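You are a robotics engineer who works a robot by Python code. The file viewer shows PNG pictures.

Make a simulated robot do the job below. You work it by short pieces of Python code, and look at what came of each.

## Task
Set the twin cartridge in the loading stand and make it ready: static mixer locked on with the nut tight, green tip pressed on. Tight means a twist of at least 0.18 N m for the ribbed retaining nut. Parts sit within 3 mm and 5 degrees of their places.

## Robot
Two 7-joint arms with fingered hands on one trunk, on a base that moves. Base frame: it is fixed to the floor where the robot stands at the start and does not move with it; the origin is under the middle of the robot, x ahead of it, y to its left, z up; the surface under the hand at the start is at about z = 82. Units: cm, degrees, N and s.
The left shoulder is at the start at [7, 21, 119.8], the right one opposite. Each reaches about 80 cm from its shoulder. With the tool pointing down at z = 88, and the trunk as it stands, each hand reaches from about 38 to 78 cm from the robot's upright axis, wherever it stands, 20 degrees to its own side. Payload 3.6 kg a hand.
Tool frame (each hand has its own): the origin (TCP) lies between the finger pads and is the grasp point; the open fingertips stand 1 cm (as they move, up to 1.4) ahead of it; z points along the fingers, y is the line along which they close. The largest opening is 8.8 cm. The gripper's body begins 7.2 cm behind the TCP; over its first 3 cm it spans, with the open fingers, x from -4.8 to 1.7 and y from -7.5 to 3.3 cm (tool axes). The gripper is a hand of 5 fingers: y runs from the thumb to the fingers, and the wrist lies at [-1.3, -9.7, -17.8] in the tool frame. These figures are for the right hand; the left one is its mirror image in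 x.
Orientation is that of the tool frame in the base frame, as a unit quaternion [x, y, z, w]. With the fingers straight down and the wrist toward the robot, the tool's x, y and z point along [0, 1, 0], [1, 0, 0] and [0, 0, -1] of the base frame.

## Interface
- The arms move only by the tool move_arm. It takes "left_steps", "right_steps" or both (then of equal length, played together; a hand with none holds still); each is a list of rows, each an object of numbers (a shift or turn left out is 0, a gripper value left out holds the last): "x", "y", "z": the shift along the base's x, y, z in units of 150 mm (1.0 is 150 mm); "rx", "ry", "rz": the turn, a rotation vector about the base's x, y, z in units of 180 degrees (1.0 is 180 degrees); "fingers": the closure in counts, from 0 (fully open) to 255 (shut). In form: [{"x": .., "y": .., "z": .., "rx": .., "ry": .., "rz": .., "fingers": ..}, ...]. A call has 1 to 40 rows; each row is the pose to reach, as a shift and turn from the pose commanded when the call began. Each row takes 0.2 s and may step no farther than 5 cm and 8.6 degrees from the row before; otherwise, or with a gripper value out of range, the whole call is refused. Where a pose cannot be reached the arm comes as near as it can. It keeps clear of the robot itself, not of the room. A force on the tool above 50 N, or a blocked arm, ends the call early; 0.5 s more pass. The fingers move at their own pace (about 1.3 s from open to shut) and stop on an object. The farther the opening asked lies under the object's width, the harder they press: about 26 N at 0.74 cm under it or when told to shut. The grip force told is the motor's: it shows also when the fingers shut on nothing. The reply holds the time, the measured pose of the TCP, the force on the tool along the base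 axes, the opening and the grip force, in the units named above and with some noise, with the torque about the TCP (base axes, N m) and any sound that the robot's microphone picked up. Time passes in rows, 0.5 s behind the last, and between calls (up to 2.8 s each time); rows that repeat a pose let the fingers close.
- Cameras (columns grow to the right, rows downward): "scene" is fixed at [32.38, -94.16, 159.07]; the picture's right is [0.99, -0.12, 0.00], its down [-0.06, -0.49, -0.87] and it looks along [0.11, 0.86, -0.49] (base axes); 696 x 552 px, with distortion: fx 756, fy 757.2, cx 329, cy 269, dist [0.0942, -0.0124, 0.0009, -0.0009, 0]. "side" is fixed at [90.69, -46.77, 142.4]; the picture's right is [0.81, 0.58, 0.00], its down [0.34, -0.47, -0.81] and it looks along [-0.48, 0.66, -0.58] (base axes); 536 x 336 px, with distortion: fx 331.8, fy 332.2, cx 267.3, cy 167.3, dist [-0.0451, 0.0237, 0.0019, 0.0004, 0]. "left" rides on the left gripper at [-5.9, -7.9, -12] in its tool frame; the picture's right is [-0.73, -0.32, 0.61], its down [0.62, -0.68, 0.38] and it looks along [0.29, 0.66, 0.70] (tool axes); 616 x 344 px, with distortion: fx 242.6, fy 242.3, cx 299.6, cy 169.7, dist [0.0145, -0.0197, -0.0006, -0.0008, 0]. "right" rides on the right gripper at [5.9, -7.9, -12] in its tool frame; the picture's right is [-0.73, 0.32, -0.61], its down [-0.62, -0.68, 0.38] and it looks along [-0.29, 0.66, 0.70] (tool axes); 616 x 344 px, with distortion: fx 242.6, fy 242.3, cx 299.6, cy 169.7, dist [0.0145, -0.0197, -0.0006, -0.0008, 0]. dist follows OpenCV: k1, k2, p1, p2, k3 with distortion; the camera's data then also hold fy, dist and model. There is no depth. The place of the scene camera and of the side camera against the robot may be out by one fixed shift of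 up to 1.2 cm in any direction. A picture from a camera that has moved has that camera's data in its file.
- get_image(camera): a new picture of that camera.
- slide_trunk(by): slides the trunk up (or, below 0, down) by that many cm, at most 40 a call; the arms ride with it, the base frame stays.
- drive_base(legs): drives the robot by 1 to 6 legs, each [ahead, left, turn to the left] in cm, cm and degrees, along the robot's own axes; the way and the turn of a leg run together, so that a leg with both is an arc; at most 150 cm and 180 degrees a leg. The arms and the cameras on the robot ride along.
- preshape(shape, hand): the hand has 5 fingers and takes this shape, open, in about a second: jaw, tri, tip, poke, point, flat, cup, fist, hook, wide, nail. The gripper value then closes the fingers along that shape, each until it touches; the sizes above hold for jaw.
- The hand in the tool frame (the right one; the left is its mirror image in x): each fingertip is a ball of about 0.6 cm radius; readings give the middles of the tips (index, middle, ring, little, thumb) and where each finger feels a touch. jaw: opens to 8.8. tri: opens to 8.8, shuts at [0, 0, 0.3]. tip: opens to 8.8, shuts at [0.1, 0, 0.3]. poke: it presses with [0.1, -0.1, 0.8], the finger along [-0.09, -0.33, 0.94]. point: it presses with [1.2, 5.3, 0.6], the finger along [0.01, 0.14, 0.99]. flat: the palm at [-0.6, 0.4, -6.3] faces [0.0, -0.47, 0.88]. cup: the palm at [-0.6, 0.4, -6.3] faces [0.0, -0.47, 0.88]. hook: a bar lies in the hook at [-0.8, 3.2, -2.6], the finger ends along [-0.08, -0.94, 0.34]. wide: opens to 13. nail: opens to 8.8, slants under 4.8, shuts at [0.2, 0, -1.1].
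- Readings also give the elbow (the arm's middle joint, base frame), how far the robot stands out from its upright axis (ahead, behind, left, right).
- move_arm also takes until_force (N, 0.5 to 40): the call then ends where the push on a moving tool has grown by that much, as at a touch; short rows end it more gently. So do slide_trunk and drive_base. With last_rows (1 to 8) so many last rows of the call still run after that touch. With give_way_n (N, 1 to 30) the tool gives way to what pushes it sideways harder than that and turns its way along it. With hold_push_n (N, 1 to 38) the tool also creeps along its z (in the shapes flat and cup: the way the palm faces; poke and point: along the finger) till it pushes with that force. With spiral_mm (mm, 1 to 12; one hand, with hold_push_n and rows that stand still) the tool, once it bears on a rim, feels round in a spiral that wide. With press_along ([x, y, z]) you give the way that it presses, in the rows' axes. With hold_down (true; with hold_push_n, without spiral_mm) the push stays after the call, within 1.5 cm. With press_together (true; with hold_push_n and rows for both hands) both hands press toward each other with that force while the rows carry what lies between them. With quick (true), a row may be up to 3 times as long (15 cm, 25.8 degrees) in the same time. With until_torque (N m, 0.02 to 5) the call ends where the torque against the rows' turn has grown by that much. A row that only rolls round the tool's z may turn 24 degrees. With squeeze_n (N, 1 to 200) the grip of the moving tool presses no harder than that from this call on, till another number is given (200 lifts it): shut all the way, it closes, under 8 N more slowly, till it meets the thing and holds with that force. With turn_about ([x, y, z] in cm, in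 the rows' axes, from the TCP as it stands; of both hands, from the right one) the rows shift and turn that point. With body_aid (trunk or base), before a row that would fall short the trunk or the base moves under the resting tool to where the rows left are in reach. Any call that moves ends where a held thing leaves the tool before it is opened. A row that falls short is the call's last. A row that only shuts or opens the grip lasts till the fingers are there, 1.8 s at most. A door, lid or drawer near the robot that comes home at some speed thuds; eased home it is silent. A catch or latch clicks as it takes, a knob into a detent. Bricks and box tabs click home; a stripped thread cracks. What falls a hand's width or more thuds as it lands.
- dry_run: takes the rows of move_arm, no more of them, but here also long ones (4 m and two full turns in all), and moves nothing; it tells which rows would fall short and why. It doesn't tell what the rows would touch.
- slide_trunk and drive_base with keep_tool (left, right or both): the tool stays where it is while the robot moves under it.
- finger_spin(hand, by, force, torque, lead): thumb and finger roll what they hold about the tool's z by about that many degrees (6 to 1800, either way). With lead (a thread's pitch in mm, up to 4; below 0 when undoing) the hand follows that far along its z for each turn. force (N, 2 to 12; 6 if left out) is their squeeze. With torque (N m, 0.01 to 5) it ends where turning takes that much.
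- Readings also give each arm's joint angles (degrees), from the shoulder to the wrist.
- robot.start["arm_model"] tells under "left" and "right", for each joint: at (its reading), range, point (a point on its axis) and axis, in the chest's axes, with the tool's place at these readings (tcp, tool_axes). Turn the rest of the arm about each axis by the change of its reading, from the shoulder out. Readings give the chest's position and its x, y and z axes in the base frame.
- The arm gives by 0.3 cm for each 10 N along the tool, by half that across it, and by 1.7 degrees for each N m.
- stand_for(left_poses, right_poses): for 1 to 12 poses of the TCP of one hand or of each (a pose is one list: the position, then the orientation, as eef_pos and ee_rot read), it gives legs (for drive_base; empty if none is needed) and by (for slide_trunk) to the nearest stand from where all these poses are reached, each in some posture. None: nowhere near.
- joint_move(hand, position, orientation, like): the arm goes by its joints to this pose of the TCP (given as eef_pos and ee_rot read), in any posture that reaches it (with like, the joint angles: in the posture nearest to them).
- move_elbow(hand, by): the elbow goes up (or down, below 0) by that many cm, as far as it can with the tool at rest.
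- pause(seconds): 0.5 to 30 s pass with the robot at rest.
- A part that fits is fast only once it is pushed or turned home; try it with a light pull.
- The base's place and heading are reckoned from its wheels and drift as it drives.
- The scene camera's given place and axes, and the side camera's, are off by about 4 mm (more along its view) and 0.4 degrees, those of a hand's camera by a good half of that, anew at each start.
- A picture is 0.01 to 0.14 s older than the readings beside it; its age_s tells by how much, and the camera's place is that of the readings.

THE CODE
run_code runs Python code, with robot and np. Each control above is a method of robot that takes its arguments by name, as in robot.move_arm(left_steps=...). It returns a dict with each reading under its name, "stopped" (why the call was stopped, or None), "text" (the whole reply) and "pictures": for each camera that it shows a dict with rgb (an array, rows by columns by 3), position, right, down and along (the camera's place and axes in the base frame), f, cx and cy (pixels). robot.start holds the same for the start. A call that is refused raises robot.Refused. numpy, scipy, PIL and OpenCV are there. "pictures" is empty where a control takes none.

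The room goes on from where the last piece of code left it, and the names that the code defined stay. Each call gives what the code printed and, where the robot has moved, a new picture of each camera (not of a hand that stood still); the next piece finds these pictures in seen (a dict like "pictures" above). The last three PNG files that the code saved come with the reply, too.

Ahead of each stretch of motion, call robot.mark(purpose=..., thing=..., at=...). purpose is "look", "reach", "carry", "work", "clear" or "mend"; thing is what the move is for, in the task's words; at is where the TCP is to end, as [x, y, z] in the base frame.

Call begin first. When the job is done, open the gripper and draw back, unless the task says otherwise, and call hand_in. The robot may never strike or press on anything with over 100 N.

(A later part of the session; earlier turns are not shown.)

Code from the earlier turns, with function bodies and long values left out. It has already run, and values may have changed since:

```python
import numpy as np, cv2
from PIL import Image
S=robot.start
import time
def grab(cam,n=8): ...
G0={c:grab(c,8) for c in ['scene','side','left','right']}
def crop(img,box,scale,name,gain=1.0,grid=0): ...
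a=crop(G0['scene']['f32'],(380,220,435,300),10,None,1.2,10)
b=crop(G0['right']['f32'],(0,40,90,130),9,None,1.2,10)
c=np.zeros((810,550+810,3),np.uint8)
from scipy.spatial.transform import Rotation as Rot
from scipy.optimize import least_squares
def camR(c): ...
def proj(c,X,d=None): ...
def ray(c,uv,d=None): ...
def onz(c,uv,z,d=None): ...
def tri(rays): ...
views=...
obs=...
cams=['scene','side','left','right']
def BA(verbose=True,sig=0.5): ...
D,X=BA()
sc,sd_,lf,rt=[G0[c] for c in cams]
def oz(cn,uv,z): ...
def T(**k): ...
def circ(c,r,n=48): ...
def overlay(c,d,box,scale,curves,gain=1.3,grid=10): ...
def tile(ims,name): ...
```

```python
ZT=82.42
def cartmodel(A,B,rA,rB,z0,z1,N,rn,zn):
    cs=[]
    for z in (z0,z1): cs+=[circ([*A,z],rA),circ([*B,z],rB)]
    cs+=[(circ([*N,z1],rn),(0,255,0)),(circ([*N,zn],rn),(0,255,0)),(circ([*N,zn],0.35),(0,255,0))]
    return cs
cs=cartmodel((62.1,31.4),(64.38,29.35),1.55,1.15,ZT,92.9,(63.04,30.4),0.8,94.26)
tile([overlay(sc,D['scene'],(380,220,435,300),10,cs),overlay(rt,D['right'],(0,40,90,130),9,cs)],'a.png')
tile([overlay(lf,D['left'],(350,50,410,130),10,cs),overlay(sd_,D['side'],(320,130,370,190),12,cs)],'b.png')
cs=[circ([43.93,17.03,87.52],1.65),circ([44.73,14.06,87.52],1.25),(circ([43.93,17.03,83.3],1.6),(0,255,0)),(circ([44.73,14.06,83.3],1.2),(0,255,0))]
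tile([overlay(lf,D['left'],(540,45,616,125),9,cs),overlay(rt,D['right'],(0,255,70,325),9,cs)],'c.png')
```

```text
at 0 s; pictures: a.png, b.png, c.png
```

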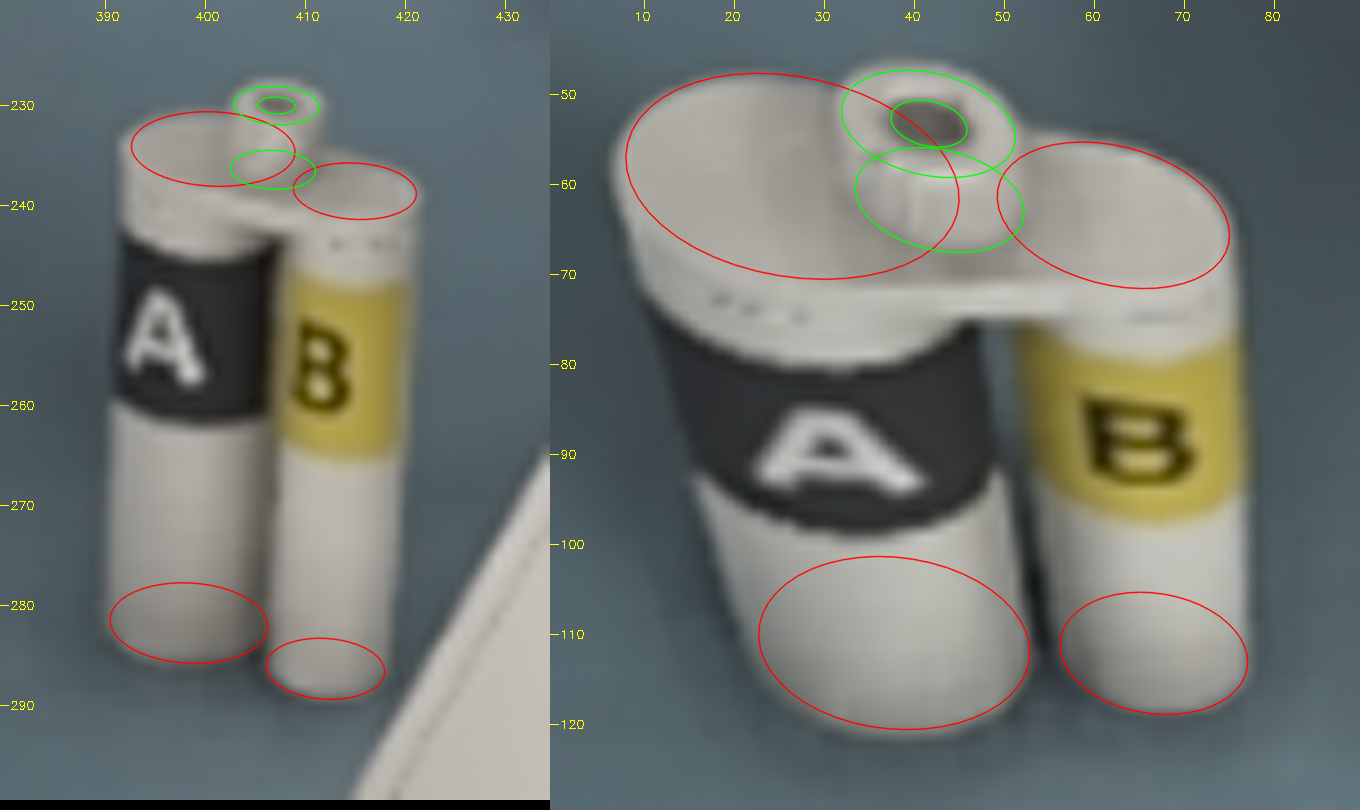

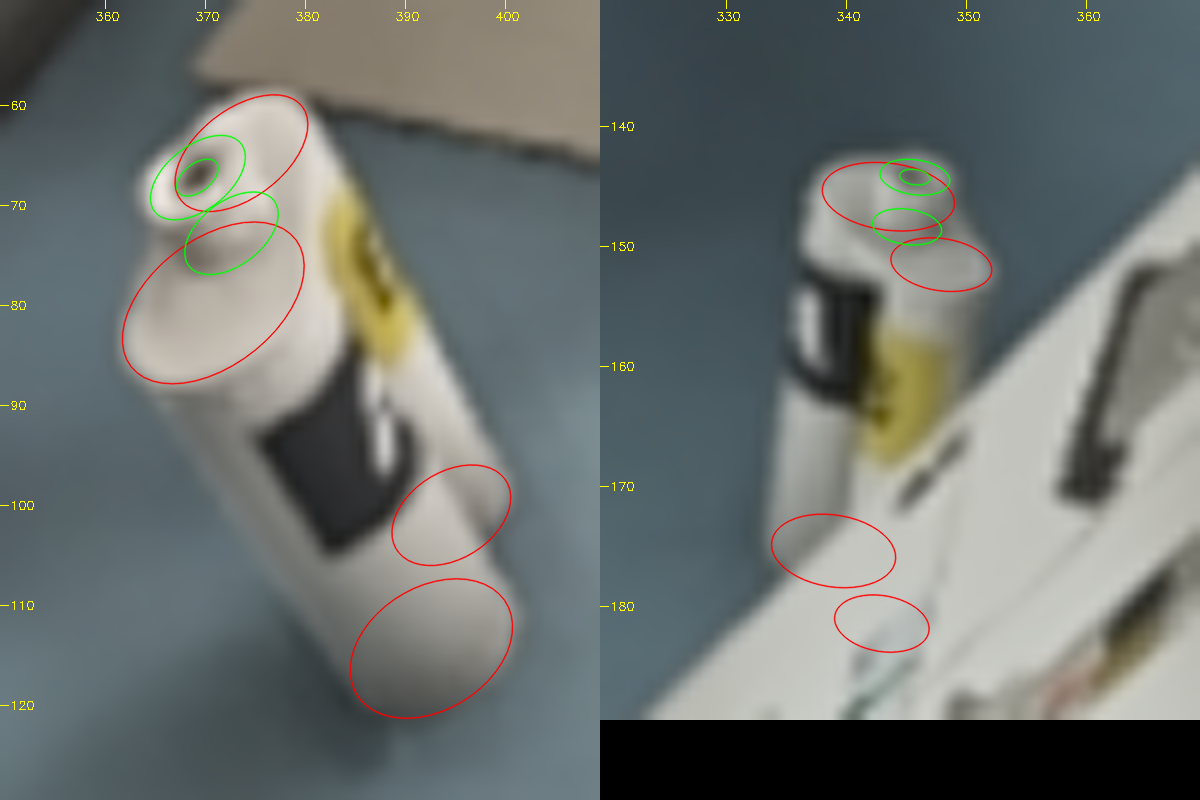

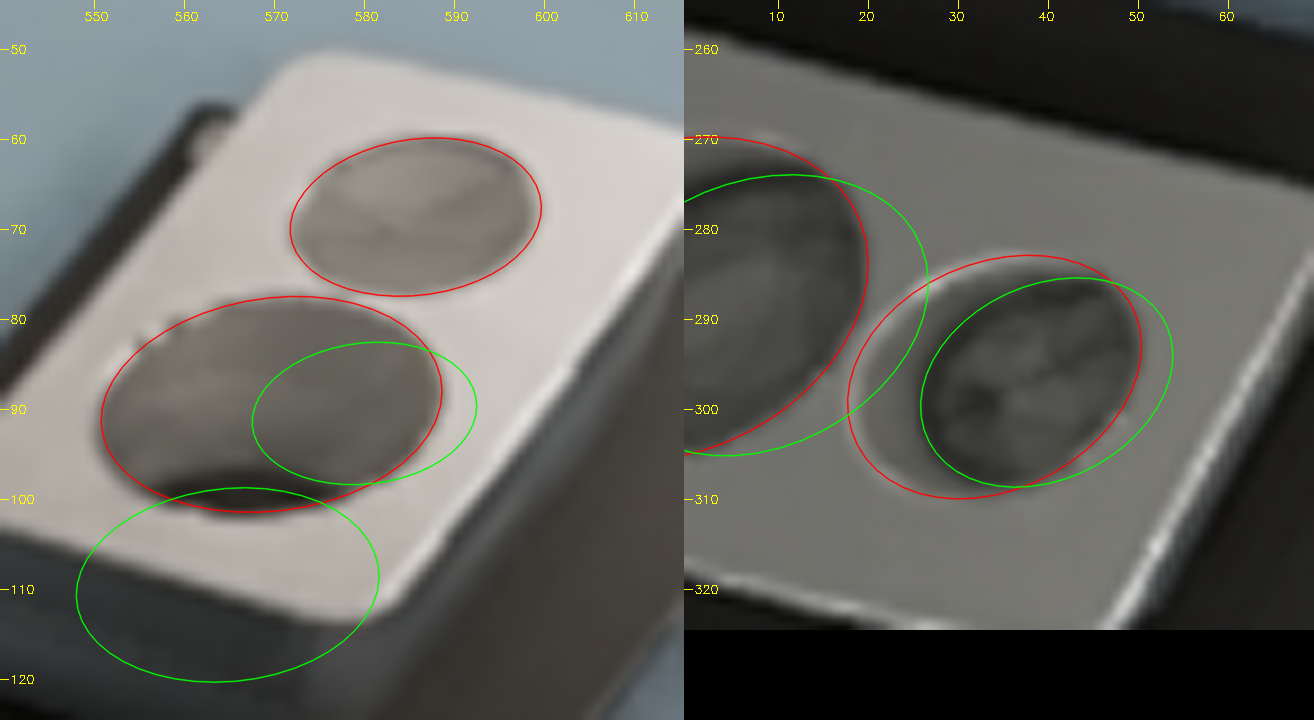

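```python
print('board BL',T(scene=(409,311.5),right=(110,163),left=(443.5,73)))
print('board TL',T(scene=(492,167),side=(397,119)))
print('board TR',T(scene=(684,279),side=(392,264)))
print('board BR',T(scene=(559,464),side=(277,332)))
print('foot',T(left=(368.5,56.5),right=(155,53)), oz('left',(368.5,56.5),ZT))
def toolpts(r,h,pts):
    R=Rot.from_quat(r[h+'_ee_rot']).as_matrix(); return np.array(r[h+'_eef_pos'])+np.atleast_2d(pts)@R.T
cs=[toolpts(S,'right',[[0,0,0],[0,0,-12]])]+[(toolpts(S,'right',[[0,0,-k]]),(0,255,0)) for k in range(0,12,2)]+[(toolpts(S,'right',[p]),(0,255,255)) for p in S['right_fingertips']]
cl=[toolpts(S,'left',[[0,0,0],[0,0,-12]])]+[(toolpts(S,'left',[[0,0,-k]]),(0,255,0)) for k in range(0,12,2)]+[(toolpts(S,'left',[p]),(0,255,255)) for p in S['left_fingertips']]
tile([overlay(sc,D['scene'],(330,90,450,220),7,cs,2.0),overlay(sd_,D['side'],(210,20,300,130),8,cs,2.0)],'a.png')
tile([overlay(sc,D['scene'],(200,40,300,140),7,cl,2.0),overlay(sd_,D['side'],(255,0,330,80),8,cl,2.0)],'b.png')
tile([overlay(lf,D['left'],(0,60,400,344),3,cl,2.0,50)],'c.png')
```

```text
board BL [61.82 20.4  82.48]
board TL [ 76.09  24.82 108.39]
board TR [ 88.31 -15.58 108.53]
board BR [ 74.03 -19.63  82.39]
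foot [77.79 27.19 86.94] [80.3  25.68 82.42]
at 0 s; pictures: a.png, b.png, c.png
```

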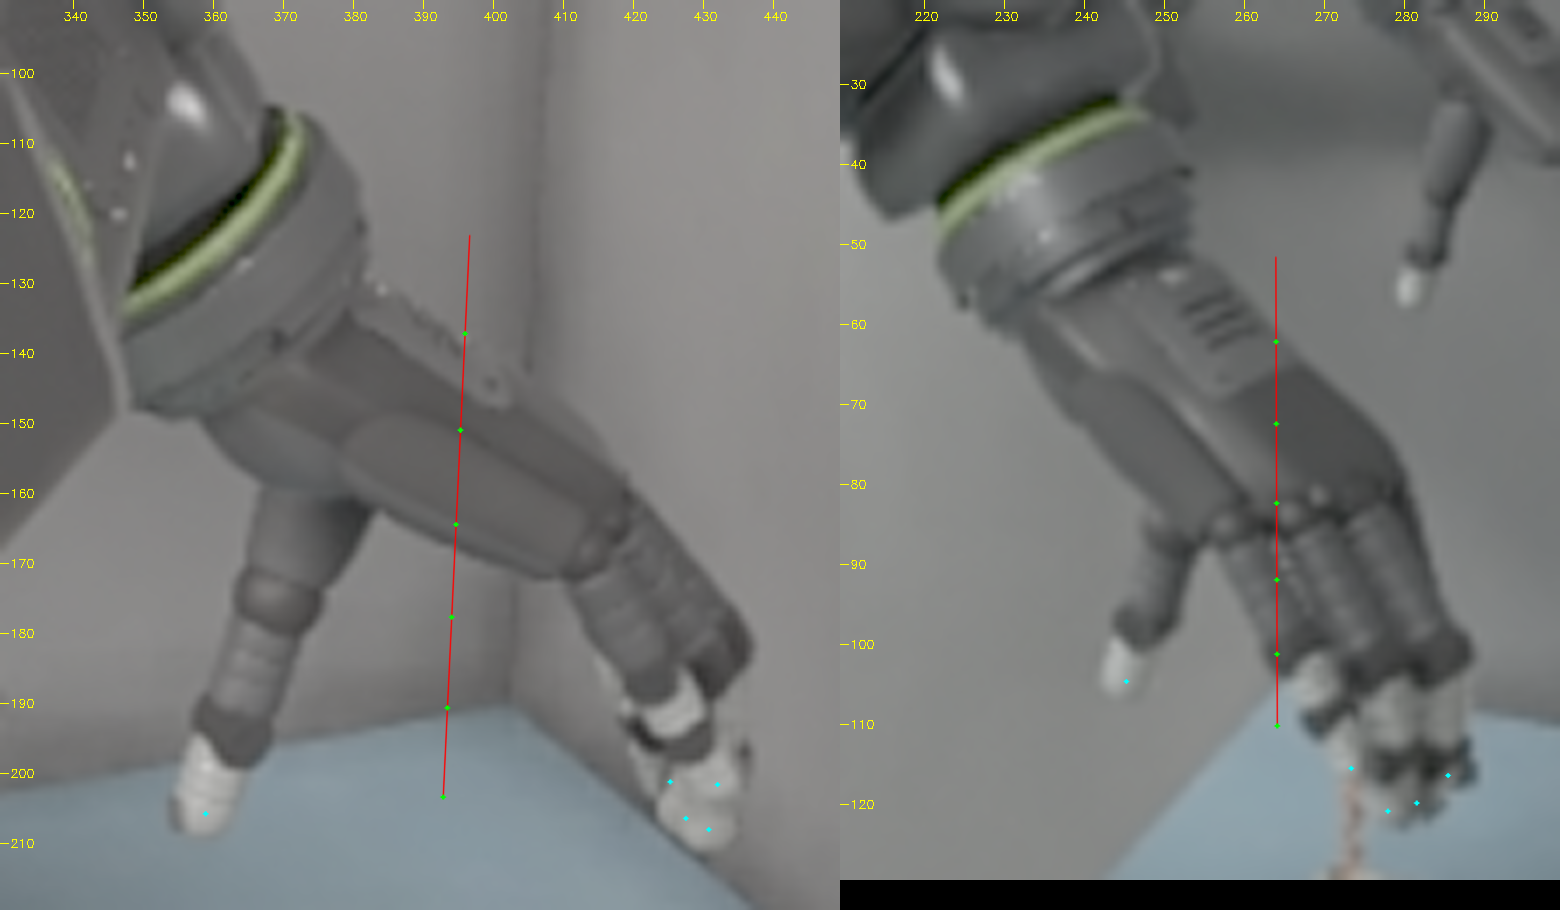

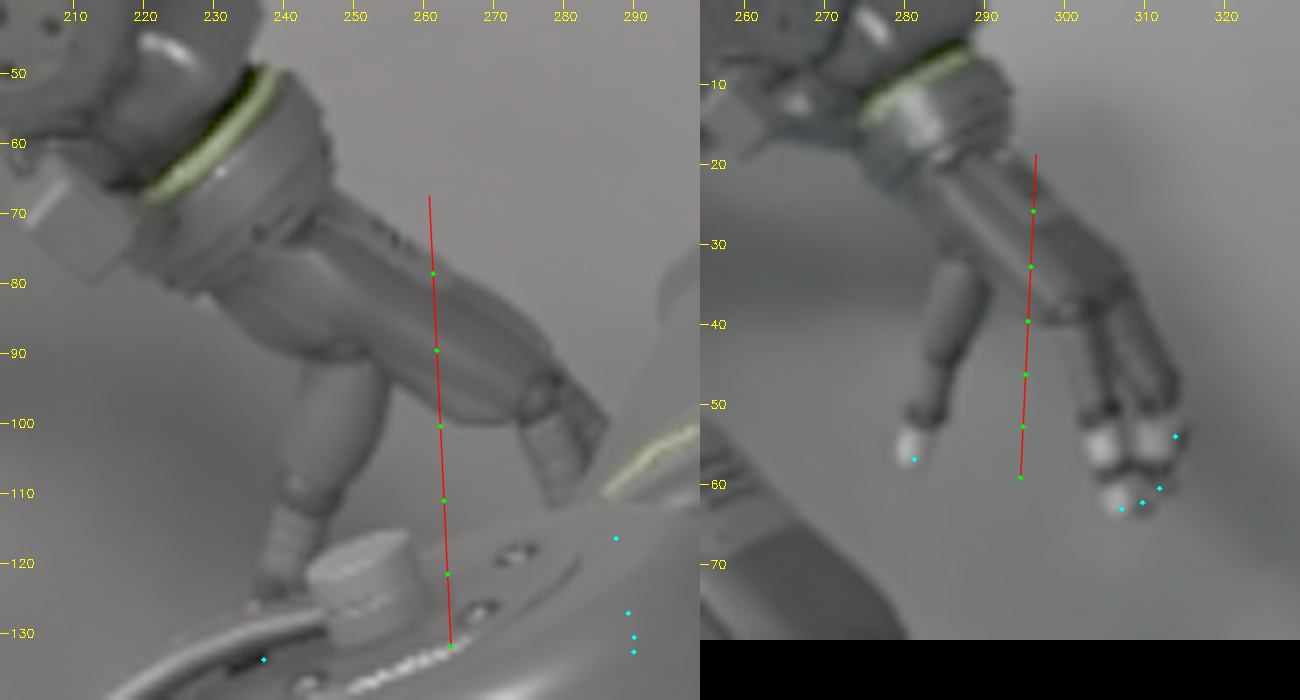

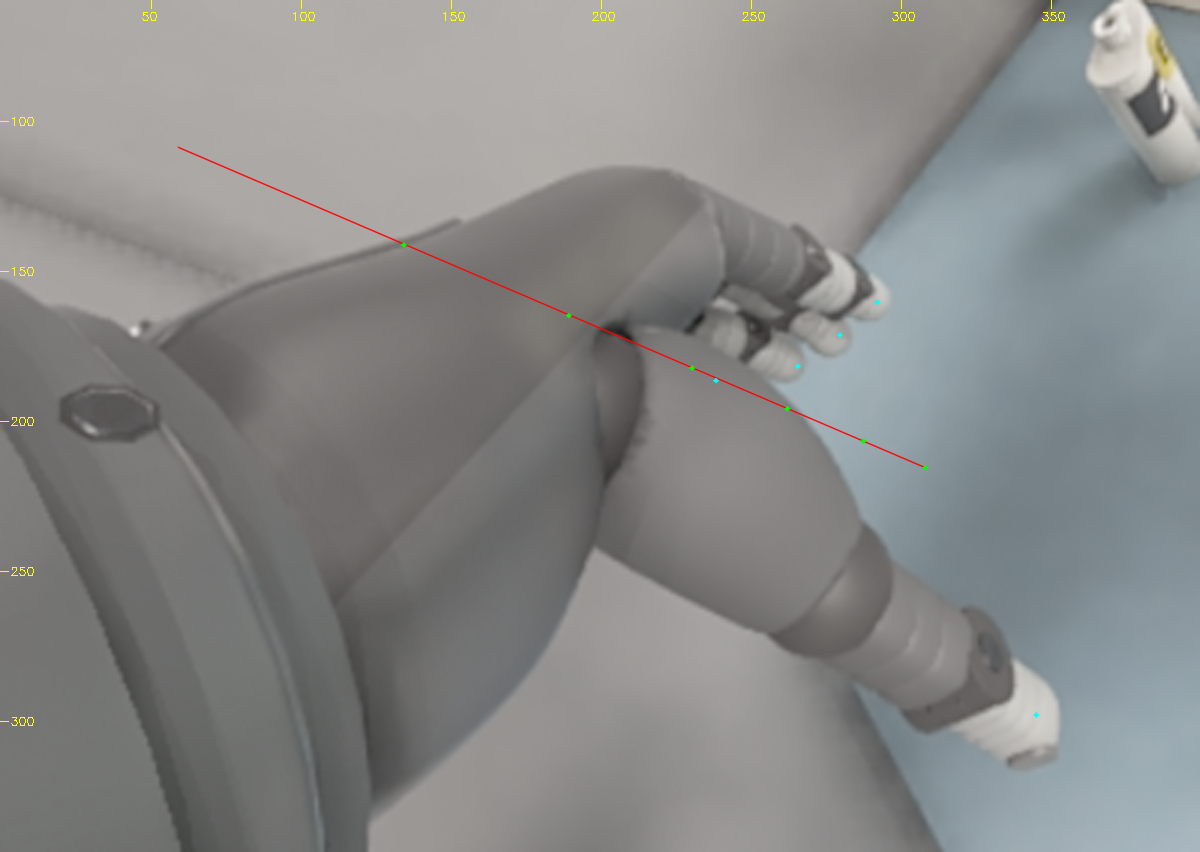

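```python
AM=S['arm_model']
chestR0=np.array(S['chest axes']).T; chestP0=np.array(S['chest position'])
def fk(h,q,dz=0,full=False):
    m=AM[h]; R=np.eye(3); t=np.zeros(3); pts=[];axs=[]
    for i in range(7):
        a=np.array(m['axis'][i]);a=a/np.linalg.norm(a); p=np.array(m['point'][i])
        pts.append(R@p+t); axs.append(R@a)
        Ri=Rot.from_rotvec(a*np.radians(q[i]-m['at'][i])).as_matrix()
        t=R@(p-Ri@p)+t; R=R@Ri
    P_=chestR0@(R@np.array(m['tcp'])+t)+chestP0+[0,0,dz]; Rt=chestR0@R@np.array(m['tool_axes']).T
    if full: return P_,Rt,np.array(pts)@chestR0.T+chestP0+[0,0,dz],np.array(axs)@chestR0.T
    return P_,Rt
def ik(h,p,R,q0,dz=0,w=0.002,marg=2):
    rg=np.array(AM[h]['range']); lo=rg[:,0]+marg; hi=rg[:,1]-marg
    q0=np.clip(q0,lo+1e-3,hi-1e-3)
    def f(q):
        P_,Rt=fk(h,q,dz); return np.r_[P_-p,np.degrees(Rot.from_matrix(Rt@R.T).as_rotvec())*0.3,w*(q-q0)]
    s=least_squares(f,q0,bounds=(lo,hi),max_nfev=60)
    return s.x,np.linalg.norm(s.fun[:3]),np.linalg.norm(s.fun[3:6])/0.3
R0=np.array([[0,1,0],[1,0,0],[0,0,-1.]]).T
def Rtool(yaw,tilt=0,pitch=0,h='left'):
    # yaw: heading of tool y; tilt>0: hand body leans to its little-finger side; pitch about tool x
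    s=1 if h=='left' else -1
    return Rot.from_euler('z',yaw,degrees=True).as_matrix()@R0@Rot.from_euler('y',-s*tilt,degrees=True).as_matrix()@Rot.from_euler('x',pitch,degrees=True).as_matrix()
print(fk('left',S['left_joint angles']),Rtool(0,35))
ql=np.array(S['left_joint angles']); qr=np.array(S['right_joint angles'])
def sweep(h,p,tilt,dz=0,start=0,q=None,step=15,pitch=0):
    q=ql if h=='left' else qr
    qs,e,a=ik(h,np.array(p),Rtool(start,tilt,pitch,h),q,dz)
    out={}
    for sgn in(1,-1):
        q=qs.copy()
        for k in range(0,16):
            y=start+sgn*k*step
            q,e,a=ik(h,np.array(p),Rtool(y,tilt,pitch,h),q,dz)
            if e>0.1 or a>0.5: break
            out[y]=q
    return dict(sorted(out.items()))
for nm,p,tl in [('cart',[63,30.4,91],0),('stand',[44.3,15.7,97],0),('mixer',[33.2,38.3,91],0),('mix top',[44.3,15.7,106],0),('nut',[35,34.8,85.6],35),('nut hi',[44.3,15.7,106],35),('nut lo',[44.3,15.7,95.5],35),('tip',[35.4,30,85.3],0)]:
    o=sweep('left',p,tl); print(nm,list(o.keys()))
    for y in (-60,0,45):
        if y in o: print('   ',y,o[y].round(0))
```

```text
(array([ 37.36,  43.22, 110.25]), array([[ 0.,  1.,  0.],
       [ 1., -0.,  0.],
       [ 0.,  0., -1.]])) [[ 0.    1.    0.  ]
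 [ 0.82  0.   -0.57]
 [-0.57  0.   -0.82]]
cart []
stand [-135, -120, -105, -90, -75, -60, -45, -30, -15, 0, 15, 30]
    -60 [-59. 124.  42. 122.  96. -26.  -4.]
    0 [-64. 132.  50. 135.  47. -64. 101.]
mixer [-210, -195, -180, -165, -150, -135, -120, -105, -90, -75, -60, -45, -30, -15, 0, 15]
    -60 [-51.  67.  42. 117. 102. -63. -58.]
    0 [-56.  56.  42. 138.  49. -57.  25.]
mix top [-135, -120, -105, -90, -75, -60, -45, -30, -15, 0, 15, 30]
    -60 [-64. 116.  68. 123. 103. -48.  -5.]
    0 [-64. 125.  70. 135.  65. -75.  85.]
nut [-90, -75, -60, -45, -30, -15, 0, 15, 30, 45, 60, 75, 90, 105]
    -60 [ 13.  70. -31.  87. 121. -79. -54.]
    0 [-36.  42.  29. 115.  85. -55.  -1.]
    45 [-33.   9.  31. 135.  31. -59.  41.]
nut hi [-75, -60, -45, -30, -15, 0, 15]
    -60 [-64. 124.  55. 100. 153. -57. -32.]
    0 [-64. 105.  62. 135.  67. -39.  84.]
nut lo [-60, -45, -30, -15, 0, 15, 30]
    -60 [-61. 142.  23.  96.  10.  46. 109.]
    0 [-64. 114.  37. 131.  24. -25. 119.]
tip [-210, -195, -180, -165, -150, -135, -120, -105, -90, -75, -60, -45, -30, -15, 0, 15, 30]
    -60 [-24.  63.   7. 121.  84. -58. -44.]
    0 [-29.  42.   9. 138.  26. -69.  27.]
at 0 s; pictures: none, as the robot has not moved
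```

```python
def ikfast(h,p,R,q0,dz=0,marg=2,it=60):
    rg=np.array(AM[h]['range']); lo=rg[:,0]+marg; hi=rg[:,1]-marg
    q=np.clip(np.array(q0,float),lo,hi)
    for _ in range(it):
        P_,Rt,pts,axs=fkf(h,q,dz)
        e=np.r_[p-P_,20*cv2.Rodrigues(R@Rt.T)[0].ravel()]
        if np.linalg.norm(e)<0.02: break
        J=np.vstack([np.cross(axs,P_-pts).T,20*axs.T])
        free=np.ones(7,bool)
        for k in range(3):
            Jf=J*free
            dq=np.degrees(Jf.T@np.linalg.solve(Jf@Jf.T+1.0*np.eye(6),e))
            bad=((q>=hi-1e-6)&(dq>0))|((q<=lo+1e-6)&(dq<0))
            if not bad.any(): break
            free&=~bad
        m=np.abs(dq).max()
        if m>15: dq*=15/m
        if m<0.01: break
        q=np.clip(q+dq,lo,hi)
    return q,np.linalg.norm(e)
_AM={h:(np.array(AM[h]['axis'])/np.linalg.norm(AM[h]['axis'],axis=1)[:,None],np.array(AM[h]['point']),np.array(AM[h]['at']),np.array(AM[h]['tcp']),np.array(AM[h]['tool_axes']).T) for h in AM}
def fkf(h,q,dz=0):
    A,Pn,at,tcp,TA=_AM[h]; R=np.eye(3); t=np.zeros(3); pts=np.zeros((7,3));axs=np.zeros((7,3))
    for i in range(7):
        pts[i]=R@Pn[i]+t; axs[i]=R@A[i]
        Ri=cv2.Rodrigues(A[i]*np.radians(q[i]-at[i]))[0]
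        t=R@(Pn[i]-Ri@Pn[i])+t; R=R@Ri
    o=chestP0+[0,0,dz]
    return chestR0@(R@tcp+t)+o,chestR0@R@TA,pts@chestR0.T+o,axs@chestR0.T
rng=np.random.default_rng(0)
def feas(h,p,R,dz=0,n=6):
    rg=np.array(AM[h]['range']); seeds=[ql if h=='left' else qr]+[np.array([30,40,-20,80,100,-60,-40.])*([1,1,1,1,1,1,1] if h=='left' else np.array([1,1,1,1,-1,-1,-1]))]+[rng.uniform(rg[:,0],rg[:,1]) for _ in range(n)]
    for s in seeds:
        q,e=ikfast(h,np.array(p,float),R,s,dz)
        if e<0.1: return q
t=time.time()
for h in('left','right'):
  for nm,p,tl in [('cart',[63,30.4,91],0),('stand',[44.3,15.7,97],0),('nut lo',[44.3,15.7,95.5],35),('nut hi',[44.3,15.7,106],35),('nut',[35,34.8,85.6],35)]:
    for dz in(0,10,20):
        print(h,nm,dz,[y for y in range(-180,181,20) if feas(h,p,Rtool(y,tl,0,h),dz,2) is not None])
print(time.time()-t)
```

```text
left cart 0 [-80, -60, -40, -20, 0, 20, 40, 60, 80]
left cart 10 [-60, -40, -20, 0, 20, 40, 60, 80, 100]
left cart 20 [-20, 0, 20, 40, 60]
left stand 0 [-160, -140, -120, -100, -80, -60, -40, -20, 0, 20, 40, 60, 80, 100]
left stand 10 [-180, -160, -140, -120, -100, -80, -60, -40, -20, 0, 20, 40, 100, 140, 160, 180]
left stand 20 [-180, -160, -140, -120, -100, -80, -60, -40, -20, 0, 20, 40, 60, 140, 160, 180]
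left nut lo 0 [-100, -80, -60, -40, -20, 0, 20, 40, 100]
left nut lo 10 [-100, -80, -60, -40, -20, 0, 20, 40, 60, 80]
left nut lo 20 [-80, -60, -40, -20, 0, 20, 40, 60, 80, 100]
left nut hi 0 [-80, -60, -40, -20, 0, 80]
left nut hi 10 [-100, -80, -60, -40, -20, 0, 20]
left nut hi 20 [-100, -80, -60, -40, -20, 0, 20, 40, 60, 80]
left nut 0 [-140, -100, -80, -60, -40, -20, 0, 20, 40, 60, 80, 100]
left nut 10 [-180, -160, -100, -80, -60, -40, -20, 0, 20, 40, 60, 80, 100, 120, 180]
left nut 20 [-180, -160, -60, -40, -20, 0, 20, 40, 60, 80, 100, 120, 140, 160, 180]
right cart 0 []
right cart 10 []
right cart 20 []
right stand 0 [-20, 0, 20, 40, 60, 100, 120, 140]
right stand 10 [0, 20, 40, 60, 80, 100, 120, 140]
right stand 20 [-20, 0, 20, 40, 60, 80, 100, 120]
right nut lo 0 [-40, -20, 0, 20, 40, 60, 80, 100]
right nut lo 10 [-40, -20, 0, 20, 40, 60, 80]
right nut lo 20 [-40, -20, 0, 20, 40, 60]
right nut hi 0 [-40, -20, 0, 20, 40, 60, 80]
right nut hi 10 [-40, -20, 0, 20, 40, 60, 80, 100]
right nut hi 20 [-40, -20, 0, 20, 40, 60, 80]
right nut 0 [20, 40]
right nut 10 []
right nut 20 []
40.03508162498474
at 0 s; pictures: none, as the robot has not moved
```

```python
CMD={h:(np.array(S[h+'_eef_pos'],float),Rot.from_quat(S[h+'_ee_rot']).as_matrix()) for h in('left','right')}
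LAST=S
def pose(r,h='left'): return np.array(r[h+'_eef_pos'],float),Rot.from_quat(r[h+'_ee_rot']).as_matrix()
def ypt(R,h='left'):
    yaw=np.degrees(np.arctan2(R[1,1],R[0,1])); return np.round([yaw,np.degrees(np.arcsin(-R[2,0]))*(1 if h=='left' else -1),np.degrees(np.arcsin(R[2,1]))],2)
def rep(r,h='left',extra=True):
    global LAST; LAST=r
    p,R=pose(r,h)
    print('t',r['time_s'],'stop:',r['stopped'],'| pos',p,'ypt',ypt(R,h),'F',r[h+'_wrist_force'],'T',r[h+'_torque'],'w',r[h+'_gripper_width'],'gf',r[h+'_finger_force'])
    if extra:
        print('   tips',r[h+'_fingertips'],'q',r[h+'_joint angles'],'chest z',r['chest position'][2])
        for k in r:
            if k not in S and k!='pictures': print('   ',k,r[k])
def rows_from(h,poses,fing=None):
    p0,R0_=CMD[h]; rows=[]
    for i,(p,R) in enumerate(poses):
        d=(np.array(p)-p0)/15; rv=Rot.from_matrix(R@R0_.T).as_rotvec()/np.pi
        row=dict(x=float(d[0]),y=float(d[1]),z=float(d[2]),rx=float(rv[0]),ry=float(rv[1]),rz=float(rv[2]))
        if fing is not None:
            f=fing[i] if hasattr(fing,'__len__') else fing
            if f is not None: row['fingers']=float(f)
        rows.append(row)
    return rows
from scipy.interpolate import PchipInterpolator
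def path(h,wps,vmax=3.5,wmax=6.5,n=None,ease=True):
    p0,R0_=CMD[h]; W=[(p0,R0_)]+[(np.array(p,float),R) for p,R in wps]
    V=np.array([np.r_[p,np.degrees(Rot.from_matrix(R@R0_.T).as_rotvec())] for p,R in W])
    seg=[max(np.linalg.norm(V[i+1,:3]-V[i,:3])/vmax,np.linalg.norm(V[i+1,3:]-V[i,3:])/wmax,1e-3) for i in range(len(W)-1)]
    s=np.r_[0,np.cumsum(seg)]; f=PchipInterpolator(s,V)
    N=n or max(1,int(np.ceil(s[-1]*(1.25 if ease else 1))))
    while True:
        u=np.arange(1,N+1)/N
        if ease: u=0.5*u+0.5*(3*u**2-2*u**3)
        Q=f(u*s[-1]); dQ=np.diff(np.vstack([V[0],Q]),axis=0)
        if np.linalg.norm(dQ[:,:3],axis=1).max()<4.9 and np.linalg.norm(dQ[:,3:],axis=1).max()<8.4: break
        N+=1
    return [(q[:3],Rot.from_rotvec(np.radians(q[3:])).as_matrix()@R0_) for q in Q]
def run(h,poses,fing=None,quiet=False,**kw):
    r=robot.move_arm(**{h+'_steps':rows_from(h,poses,fing)},**kw)
    if r['stopped'] or any(k in kw for k in('hold_push_n','give_way_n')): CMD[h]=pose(r,h)
    else: CMD[h]=(np.array(poses[-1][0],float),poses[-1][1])
    rep(r,h,not quiet); return r
def dry(h,poses):
    r=robot.dry_run(**{h+'_steps':rows_from(h,poses)}); print(r['text']); return r
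cA=np.array([62.05,31.42]); cB=np.array([64.38,29.35]); u=(cB-cA)/np.linalg.norm(cB-cA)
yawC=np.degrees(np.arctan2(u[1],u[0])); mid=((cA-1.55*u)+(cB+1.15*u))/2
print(yawC,mid)
robot.mark(purpose='reach',thing='twin cartridge',at=[float(mid[0]),float(mid[1]),91.9])
r=robot.preshape(shape='tri',hand='left'); rep(r)
pp=path('left',[([52,36,106],Rtool(-25)),([*mid,97.5],Rtool(yawC))])
print(len(pp)); dry('left',pp+[([*mid,94.5],Rtool(yawC)),([*mid,91.9],Rtool(yawC))])
```

```text
-41.61827267572366 [63.07 30.52]
t 0.9 stop: None | pos [ 37.51  43.29 110.13] ypt [-0.    0.08 -0.08] F [0.1, -0.6, 0.0] T [0.01, 0.01, -0.02] w 8.63 gf 0.0
   tips [[-0.67, 4.87, 0.23], [0.74, 4.97, 0.28], [2.11, -0.76, -4.13], [2.99, -0.83, -4.68], [-0.01, -5.01, 0.16]] q [-51.1, 72.2, 76.6, 126.2, 82.7, -81.0, 19.0] chest z 119.79
12
left hand would fall short: row 13, 14 (row 13: joint 1, 5 at its end (1 is at the shoulder); short by 1.6 cm and 0.0 degrees; another posture of the arm reaches the last pose; with body_aid the robot looks for a place from which the rows are in reach)
left fingertips at the last pose, as now bent (base frame): [[66.2, 26.7, 91.8], [67.2, 27.7, 91.7], [63.8, 32.6, 96.2], [64.5, 33.3, 96.7], [59.2, 33.8, 91.9]]
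at 1 s; pictures: scene, side
```

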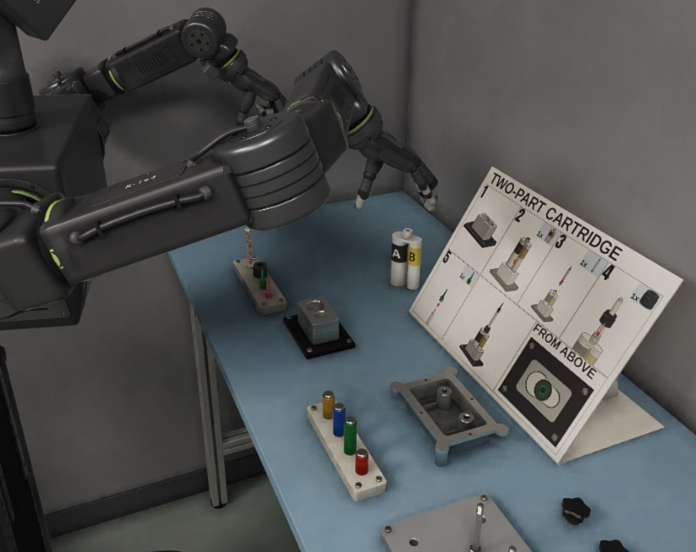

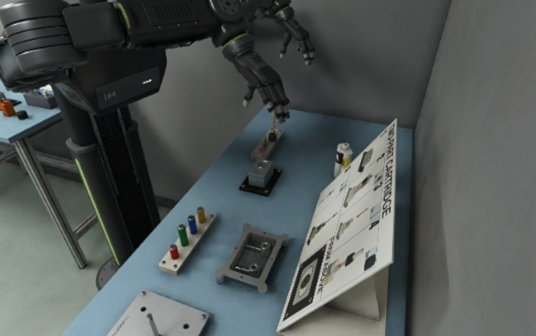

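```python
def sols(h,p,R,dz=0,n=40,marg=1):
    rg=np.array(AM[h]['range']); out=[]
    for _ in range(n):
        q,e=ikfast(h,np.array(p,float),R,rng.uniform(rg[:,0],rg[:,1]),dz,marg,40)
        if e<0.1 and all(np.abs(q-o).max()>18 for o in out): out.append(q)
    out.sort(key=lambda q:(q[5]>0,q[0]))
    for q in out:
        print('    ',q.round(0),'elbow',fkf(h,q,dz)[2][3].round(0),'margin',np.minimum(q-rg[:,0],rg[:,1]-q).min().round(0))
    return out
for nm,p,y,tl in [('cart long',[*mid,91.9],-41.6,0),('cart narrow',[*mid,91.9],48.4,0),('stand -75',[44.3,15.7,98],-75,0),('stand 15',[44.3,15.7,98],15,0)]:
    for dz in (0,-8):
        print(nm,dz); sols('left',p,Rtool(y,tl),dz)
```

```text
cart long 0
     [ 47.  33. -20.  66.  62. -77. -39.] elbow [ 28.  37. 104.] margin 4.0
     [ 58.  46. -53.  66.  85. -61. -34.] elbow [ 28.  42. 109.] margin 20.0
     [ 73.  50. -81.  66. 102. -50. -35.] elbow [ 28.  43. 114.] margin 31.0
     [  88.  -12.  107.   66.  -57.  -80. -104.] elbow [ 38.  17. 118.] margin 1.0
     [ 58.  46. -51.  66. -96.  62. 146.] elbow [ 28.  41. 109.] margin 19.0
     [ 70.  50. -75.  66. -82.  52. 146.] elbow [ 28.  43. 113.] margin 26.0
     [  87.   50. -106.   66.  -61.   41.  141.] elbow [ 29.  43. 118.] margin 31.0
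     [ 87. -12. 106.  66. 123.  80.  76.] elbow [ 38.  17. 118.] margin 1.0
     [ 104.   42. -141.   66.  -23.   31.  122.] elbow [ 31.  40. 124.] margin 6.0
     [106.   1. 146.  66.  88.  57.  69.] elbow [ 37.  23. 126.] margin 1.0
cart long -8
     [-65. 136.  39.  70. 150. -38. -49.] elbow [ 29.  41. 120.] margin 1.0
     [ 58.  41. -33.  70.  73. -79. -31.] elbow [ 29.  40. 101.] margin 2.0
     [ 68.  49. -55.  70.  87. -68. -29.] elbow [ 28.  43. 105.] margin 13.0
     [ 86.  53. -88.  70. 106. -55. -30.] elbow [ 28.  44. 111.] margin 26.0
     [ 101.  -12.  114.   70.  -71.  -80. -103.] elbow [ 37.  17. 117.] margin 1.0
     [ 101.   51. -114.   70.  123.  -46.  -36.] elbow [ 28.  43. 115.] margin 33.0
     [ 117.    1.  146.   70. -100.  -59. -105.] elbow [ 36.  23. 123.] margin 1.0
     [-65. 136.  39.  70. -30.  38. 131.] elbow [ 29.  41. 120.] margin 1.0
     [-58. 146.  18.  70.   1.  35. 112.] elbow [ 31.  37. 123.] margin 1.0
     [  57.   40.  -30.   70. -109.   80.  149.] elbow [ 29.  40. 101.] margin 1.0
     [  95.   52. -102.   70.  -65.   50.  147.] elbow [ 28.  44. 113.] margin 25.0
     [117.   1. 146.  70.  80.  59.  75.] elbow [ 36.  23. 123.] margin 1.0
cart narrow 0
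     [ 46. -19.  32.  79. -50. -77.  20.] elbow [ 30.  13. 101.] margin 4.0
     [ 83.  42. -98.  79.  49. -78.  95.] elbow [ 32.  39. 116.] margin 3.0
     [ 108.   30. -142.   79.   73.  -56.  108.] elbow [ 34.  35. 126.] margin 5.0
     [ 109.  -20.  146.   79. -154.  -15.   37.] elbow [ 36.  12. 127.] margin 1.0
     [  44.  -15.   26.   79.  134.   80. -157.] elbow [ 30.  14. 100.] margin 1.0
     [  85.   42. -100.   79. -130.   77.  -84.] elbow [ 32.  39. 117.] margin 4.0
     [ 109.   28. -145.   79. -105.   54.  -71.] elbow [ 34.  34. 127.] margin 2.0
cart narrow -8
     [  99.   42. -107.   83.   60.  -80.   94.] elbow [ 31.  40. 115.] margin 1.0
     [ 119.  -22.  145.   83. -151.  -22.   31.] elbow [ 34.  11. 124.] margin 1.0
     [ 120.   30. -146.   83.   82.  -59.  102.] elbow [ 32.  35. 123.] margin 1.0
     [ -64.  146.   43.   83. -103.   64.  -80.] elbow [ 32.  37. 121.] margin 1.0
     [ 105.   41. -117.   83. -115.   75.  -84.] elbow [ 32.  39. 117.] margin 6.0
     [ 119.   30. -144.   83.  -99.   60.  -79.] elbow [ 32.  35. 123.] margin 3.0
     [ 120.  -21.  146.   83.   28.   22. -148.] elbow [ 34.  11. 124.] margin 1.0
stand -75 0
     [-55. 129.  37. 117. 129. -28. -44.] elbow [ 25.  44. 130.] margin 11.0
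     [-45. 140.  22. 117. 163. -20. -72.] elbow [ 26.  40. 135.] margin 1.0
     [ 48.  56. -46. 117.  88. -72. -25.] elbow [ 23.  45. 109.] margin 9.0
     [-55. 128.  38. 117. -52.  29. 136.] elbow [ 25.  44. 130.] margin 11.0
     [-48. 135.  27. 117. -33.  23. 122.] elbow [ 26.  42. 133.] margin 12.0
     [-43. 146.  16. 117.   4.  20.  89.] elbow [ 27.  38. 137.] margin 1.0
     [ 40.  50. -35. 117. -96.  80. 154.] elbow [ 23.  44. 105.] margin 1.0
     [  94.   63. -103.  117.  -75.   47.  151.] elbow [ 24.  47. 120.] margin 21.0
     [ 113.   58. -126.  117.  -65.   37.  146.] elbow [ 24.  46. 125.] margin 21.0
stand -75 -8
     [-52. 123.  51. 117. 126. -44. -35.] elbow [ 23.  46. 122.] margin 14.0
     [-33. 140.  22. 117. 163. -31. -65.] elbow [ 22.  40. 131.] margin 1.0
     [ 64.  57. -50. 117.  98. -77. -20.] elbow [ 25.  46. 105.] margin 4.0
     [ 80.  62. -70. 117. 104. -67. -22.] elbow [ 24.  47. 110.] margin 14.0
     [ 135.   54. -138.  117.  133.  -40.  -41.] elbow [ 23.  45. 124.] margin 9.0
     [-51. 123.  50. 117. -53.  43. 144.] elbow [ 23.  46. 122.] margin 15.0
     [-30. 146.  16. 117.  -2.  30. 102.] elbow [ 23.  38. 133.] margin 1.0
     [ 60.  55. -45. 117. -84.  80. 160.] elbow [ 25.  45. 104.] margin 1.0
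     [ 74.  61. -63. 117. -78.  70. 159.] elbow [ 24.  46. 108.] margin 11.0
     [103.  63. -98. 117. -68.  57. 154.] elbow [ 23.  47. 115.] margin 18.0
     [ 123.   59. -123.  117.  -58.   47.  147.] elbow [ 23.  46. 120.] margin 24.0
     [ 139.   51. -144.  117.  -41.   37.  135.] elbow [ 23.  44. 126.] margin 3.0
stand 15 0
     [-61. 139.  49. 134.  53. -73. 116.] elbow [ 30.  40. 130.] margin 5.0
     [ 115.   43. -126.  134.   53.  -76.  114.] elbow [ 30.  40. 128.] margin 5.0
     [ 131.   29. -145.  134.   55.  -59.  126.] elbow [ 29.  35. 136.] margin 2.0
     [ -53.  146.   39.  134. -125.   64.  -58.] elbow [ 30.  37. 134.] margin 1.0
stand 15 -8
     [-54. 134.  60. 134.  68. -78. 105.] elbow [ 27.  41. 124.] margin 3.0
     [-36. 146.  39. 134.  73. -60. 111.] elbow [ 25.  37. 132.] margin 1.0
     [ 124.   46. -118.  134.   68.  -79.  104.] elbow [ 27.  42. 124.] margin 2.0
     [ 141.   36. -137.  134.   72.  -63.  110.] elbow [ 25.  38. 131.] margin 10.0
     [ -36.  146.   39.  134. -107.   60.  -69.] elbow [ 25.  37. 132.] margin 1.0
     [ 123.   47. -117.  134. -112.   80.  -76.] elbow [ 27.  42. 123.] margin 1.0
     [ 140.   38. -136.  134. -108.   65.  -70.] elbow [ 25.  38. 130.] margin 10.0
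at 1 s; pictures: none, as the robot has not moved
```

```python
pre=np.array([*mid,99.5]); 
qg,e=ikfast('left',pre,Rtool(yawC),[76,50,-81,70,102,-55,-35]); print(qg,e)
for s in np.linspace(0,1,11):
    P_,Rt,pts,_=fkf('left',ql+(qg-ql)*s); print(round(s,1),P_,ypt(Rt),'elbow',pts[3])
for w in ([([42,41,101],Rtool(-30)),([52,36,99.5],Rtool(-40))],[([45,42,102],Rtool(-10))],[([40,42,103],Rtool(-40))]):
    pp=path('left',w+[(pre,Rtool(yawC))]); dry('left',pp+[([*mid,95.5],Rtool(yawC)),([*mid,91.9],Rtool(yawC))])
```

```text
[ 81.19  52.33 -79.96  69.76 101.21 -57.8  -29.62] 0.005515284275990852
0.0 [ 37.36  43.22 110.25] [-0.04 -0.02  0.03] elbow [  2.29  51.12 115.06]
0.1 [ 38.95  43.4  107.68] [-2.17  6.57 -0.1 ] elbow [  3.28  50.77 112.6 ]
0.2 [ 41.06  42.63 105.04] [-5.36 12.61  0.42] elbow [  5.    50.3  110.32]
0.3 [ 43.62  40.92 102.59] [-9.46 17.61  1.49] elbow [  7.39  49.7  108.45]
0.4 [ 46.48  38.44 100.51] [-14.27  21.11   2.88] elbow [ 10.33  48.98 107.18]
0.5 [49.44 35.49 98.93] [-19.61  22.73   4.26] elbow [ 13.64  48.16 106.68]
0.6 [52.33 32.51 97.85] [-25.21  22.27   5.26] elbow [ 17.12  47.26 107.05]
0.7 [55.09 30.01 97.26] [-30.73  19.67   5.5 ] elbow [ 20.52  46.31 108.33]
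0.8 [57.75 28.54 97.2 ] [-35.7   14.99   4.72] elbow [ 23.6   45.36 110.49]
0.9 [60.4  28.59 97.82] [-39.53   8.38   2.83] elbow [ 26.14  44.44 113.46]
1.0 [63.06 30.52 99.5 ] [-41.61  -0.     0.  ] elbow [ 27.95  43.59 117.09]
left hand would fall short: row 16, 17 (row 16: joint 1, 5 at its end (1 is at the shoulder); short by 0.5 cm and 0.0 degrees; another posture of the arm reaches the last pose; with body_aid the robot looks for a place from which the rows are in reach)
left fingertips at the last pose, as now bent (base frame): [[66.2, 26.7, 91.8], [67.2, 27.7, 91.7], [63.8, 32.6, 96.2], [64.5, 33.3, 96.7], [59.2, 33.8, 91.9]]
left hand would fall short: row 13, 14 (row 13: joint 1, 5 at its end (1 is at the shoulder); short by 0.6 cm and 0.0 degrees; another posture of the arm reaches the last pose; with body_aid the robot looks for a place from which the rows are in reach)
left fingertips at the last pose, as now bent (base frame): [[66.2, 26.7, 91.8], [67.2, 27.7, 91.7], [63.8, 32.6, 96.2], [64.5, 33.3, 96.7], [59.2, 33.8, 91.9]]
left hand would fall short: row 18, 19 (row 18: joint 1, 5 at its end (1 is at the shoulder); short by 0.6 cm and 0.0 degrees; another posture of the arm reaches the last pose; with body_aid the robot looks for a place from which the rows are in reach)
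left fingertips at the last pose, as now bent (base frame): [[66.2, 26.7, 91.8], [67.2, 27.7, 91.7], [63.8, 32.6, 96.2], [64.5, 33.3, 96.7], [59.2, 33.8, 91.9]]
at 1 s; pictures: scene, side
```

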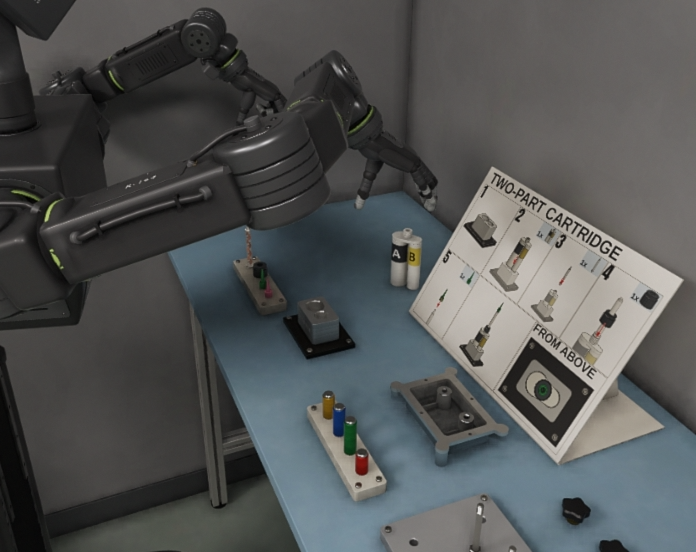

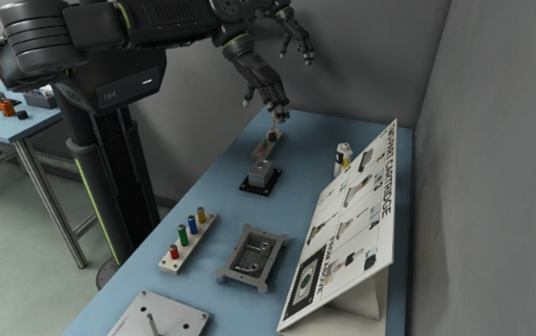

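```python
pre=np.array([*mid,101.0])
qg,e=ikfast('left',pre,Rtool(yawC),[80,52,-80,70,101,-58,-30]); print(qg)
def jm(h,p,R,like):
    r=robot.joint_move(hand=h,position=[float(v) for v in p],orientation=[float(v) for v in Rot.from_matrix(R).as_quat()],like=[float(v) for v in like])
    CMD[h]=(np.array(p,float),R) if not r['stopped'] else pose(r,h); rep(r,h); return r
r=jm('left',pre,Rtool(yawC),qg)
print(r['text'])
L1=grab('left',4)
cs=cartmodel(cA,cB,1.55,1.15,ZT,92.9,(63.04,30.4),0.8,94.26)
uv=proj(L1,[[63,30.4,89]],D['left'])[0]; print(uv)
x,y=int(uv[0]),int(uv[1])
tile([overlay(L1,D['left'],(x-70,y-60,x+60,y+50),9,cs,1.0)],'a.png')
```

```text
[ 82.49  52.39 -79.25  69.93 100.97 -59.63 -28.89]
t 5.1 stop: None | pos [ 63.05  30.48 100.91] ypt [-41.69  -0.15  -0.06] F [-0.3, 0.5, -0.5] T [0.02, 0.02, -0.01] w 8.63 gf 0.0
   tips [[-0.67, 4.87, 0.23], [0.74, 4.97, 0.28], [2.07, -0.67, -4.54], [3.12, -0.66, -5.22], [-0.01, -5.01, 0.16]] q [80.3, 52.6, -74.6, 71.2, 98.1, -61.6, -27.7] chest z 119.45
time_s: 5.1
left_eef_pos: [63.05, 30.48, 100.91]
left_ee_rot: [0.912, 0.409, 0.001, -0.001]
left_wrist_force: [-0.3, 0.5, -0.5]
left_torque: [0.02, 0.02, -0.01]
left_gripper_width: 8.63
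left_finger_force: 0.0
left_shape: tri
left_fingertips: [[-0.67, 4.87, 0.23], [0.74, 4.97, 0.28], [2.07, -0.67, -4.54], [3.12, -0.66, -5.22], [-0.01, -5.01, 0.16]]
left_joint angles: [80.3, 52.6, -74.6, 71.2, 98.1, -61.6, -27.7]
left_elbow: [27.66, 43.82, 116.79]
right_eef_pos: [54.23, 3.91, 112.45]
right_ee_rot: [0.708, 0.706, -0.001, 0.0]
right_wrist_force: [-0.1, 0.1, -0.2]
right_torque: [-0.01, -0.01, -0.02]
right_gripper_width: 8.77
right_finger_force: 0.1
right_shape: jaw
right_fingertips: [[0.51, 4.93, 0.18], [-0.91, 4.93, 0.36], [-2.35, 5.03, -0.05], [-3.61, 4.79, -1.64], [-0.01, -4.98, 0.08]]
right_joint angles: [111.6, 13.6, -96.3, 93.0, -105.7, 81.2, -98.6]
right_elbow: [35.45, -25.3, 130.39]
trunk travel left (down, up): [-73.4, 20.6]
robot x, y, heading: [0.34, 0.05, -0.2]
stands out: [68.8, 26.7, 50.6, 31.1]
chest position: [0.3, 0.22, 119.45]
chest axes: [[1.0, 0.0, -0.0033], [0.0, 1.0, -0.0013], [0.0033, 0.0013, 1.0]]
[381.   247.58]
at 5 s; pictures: scene, left, side, a.png
```

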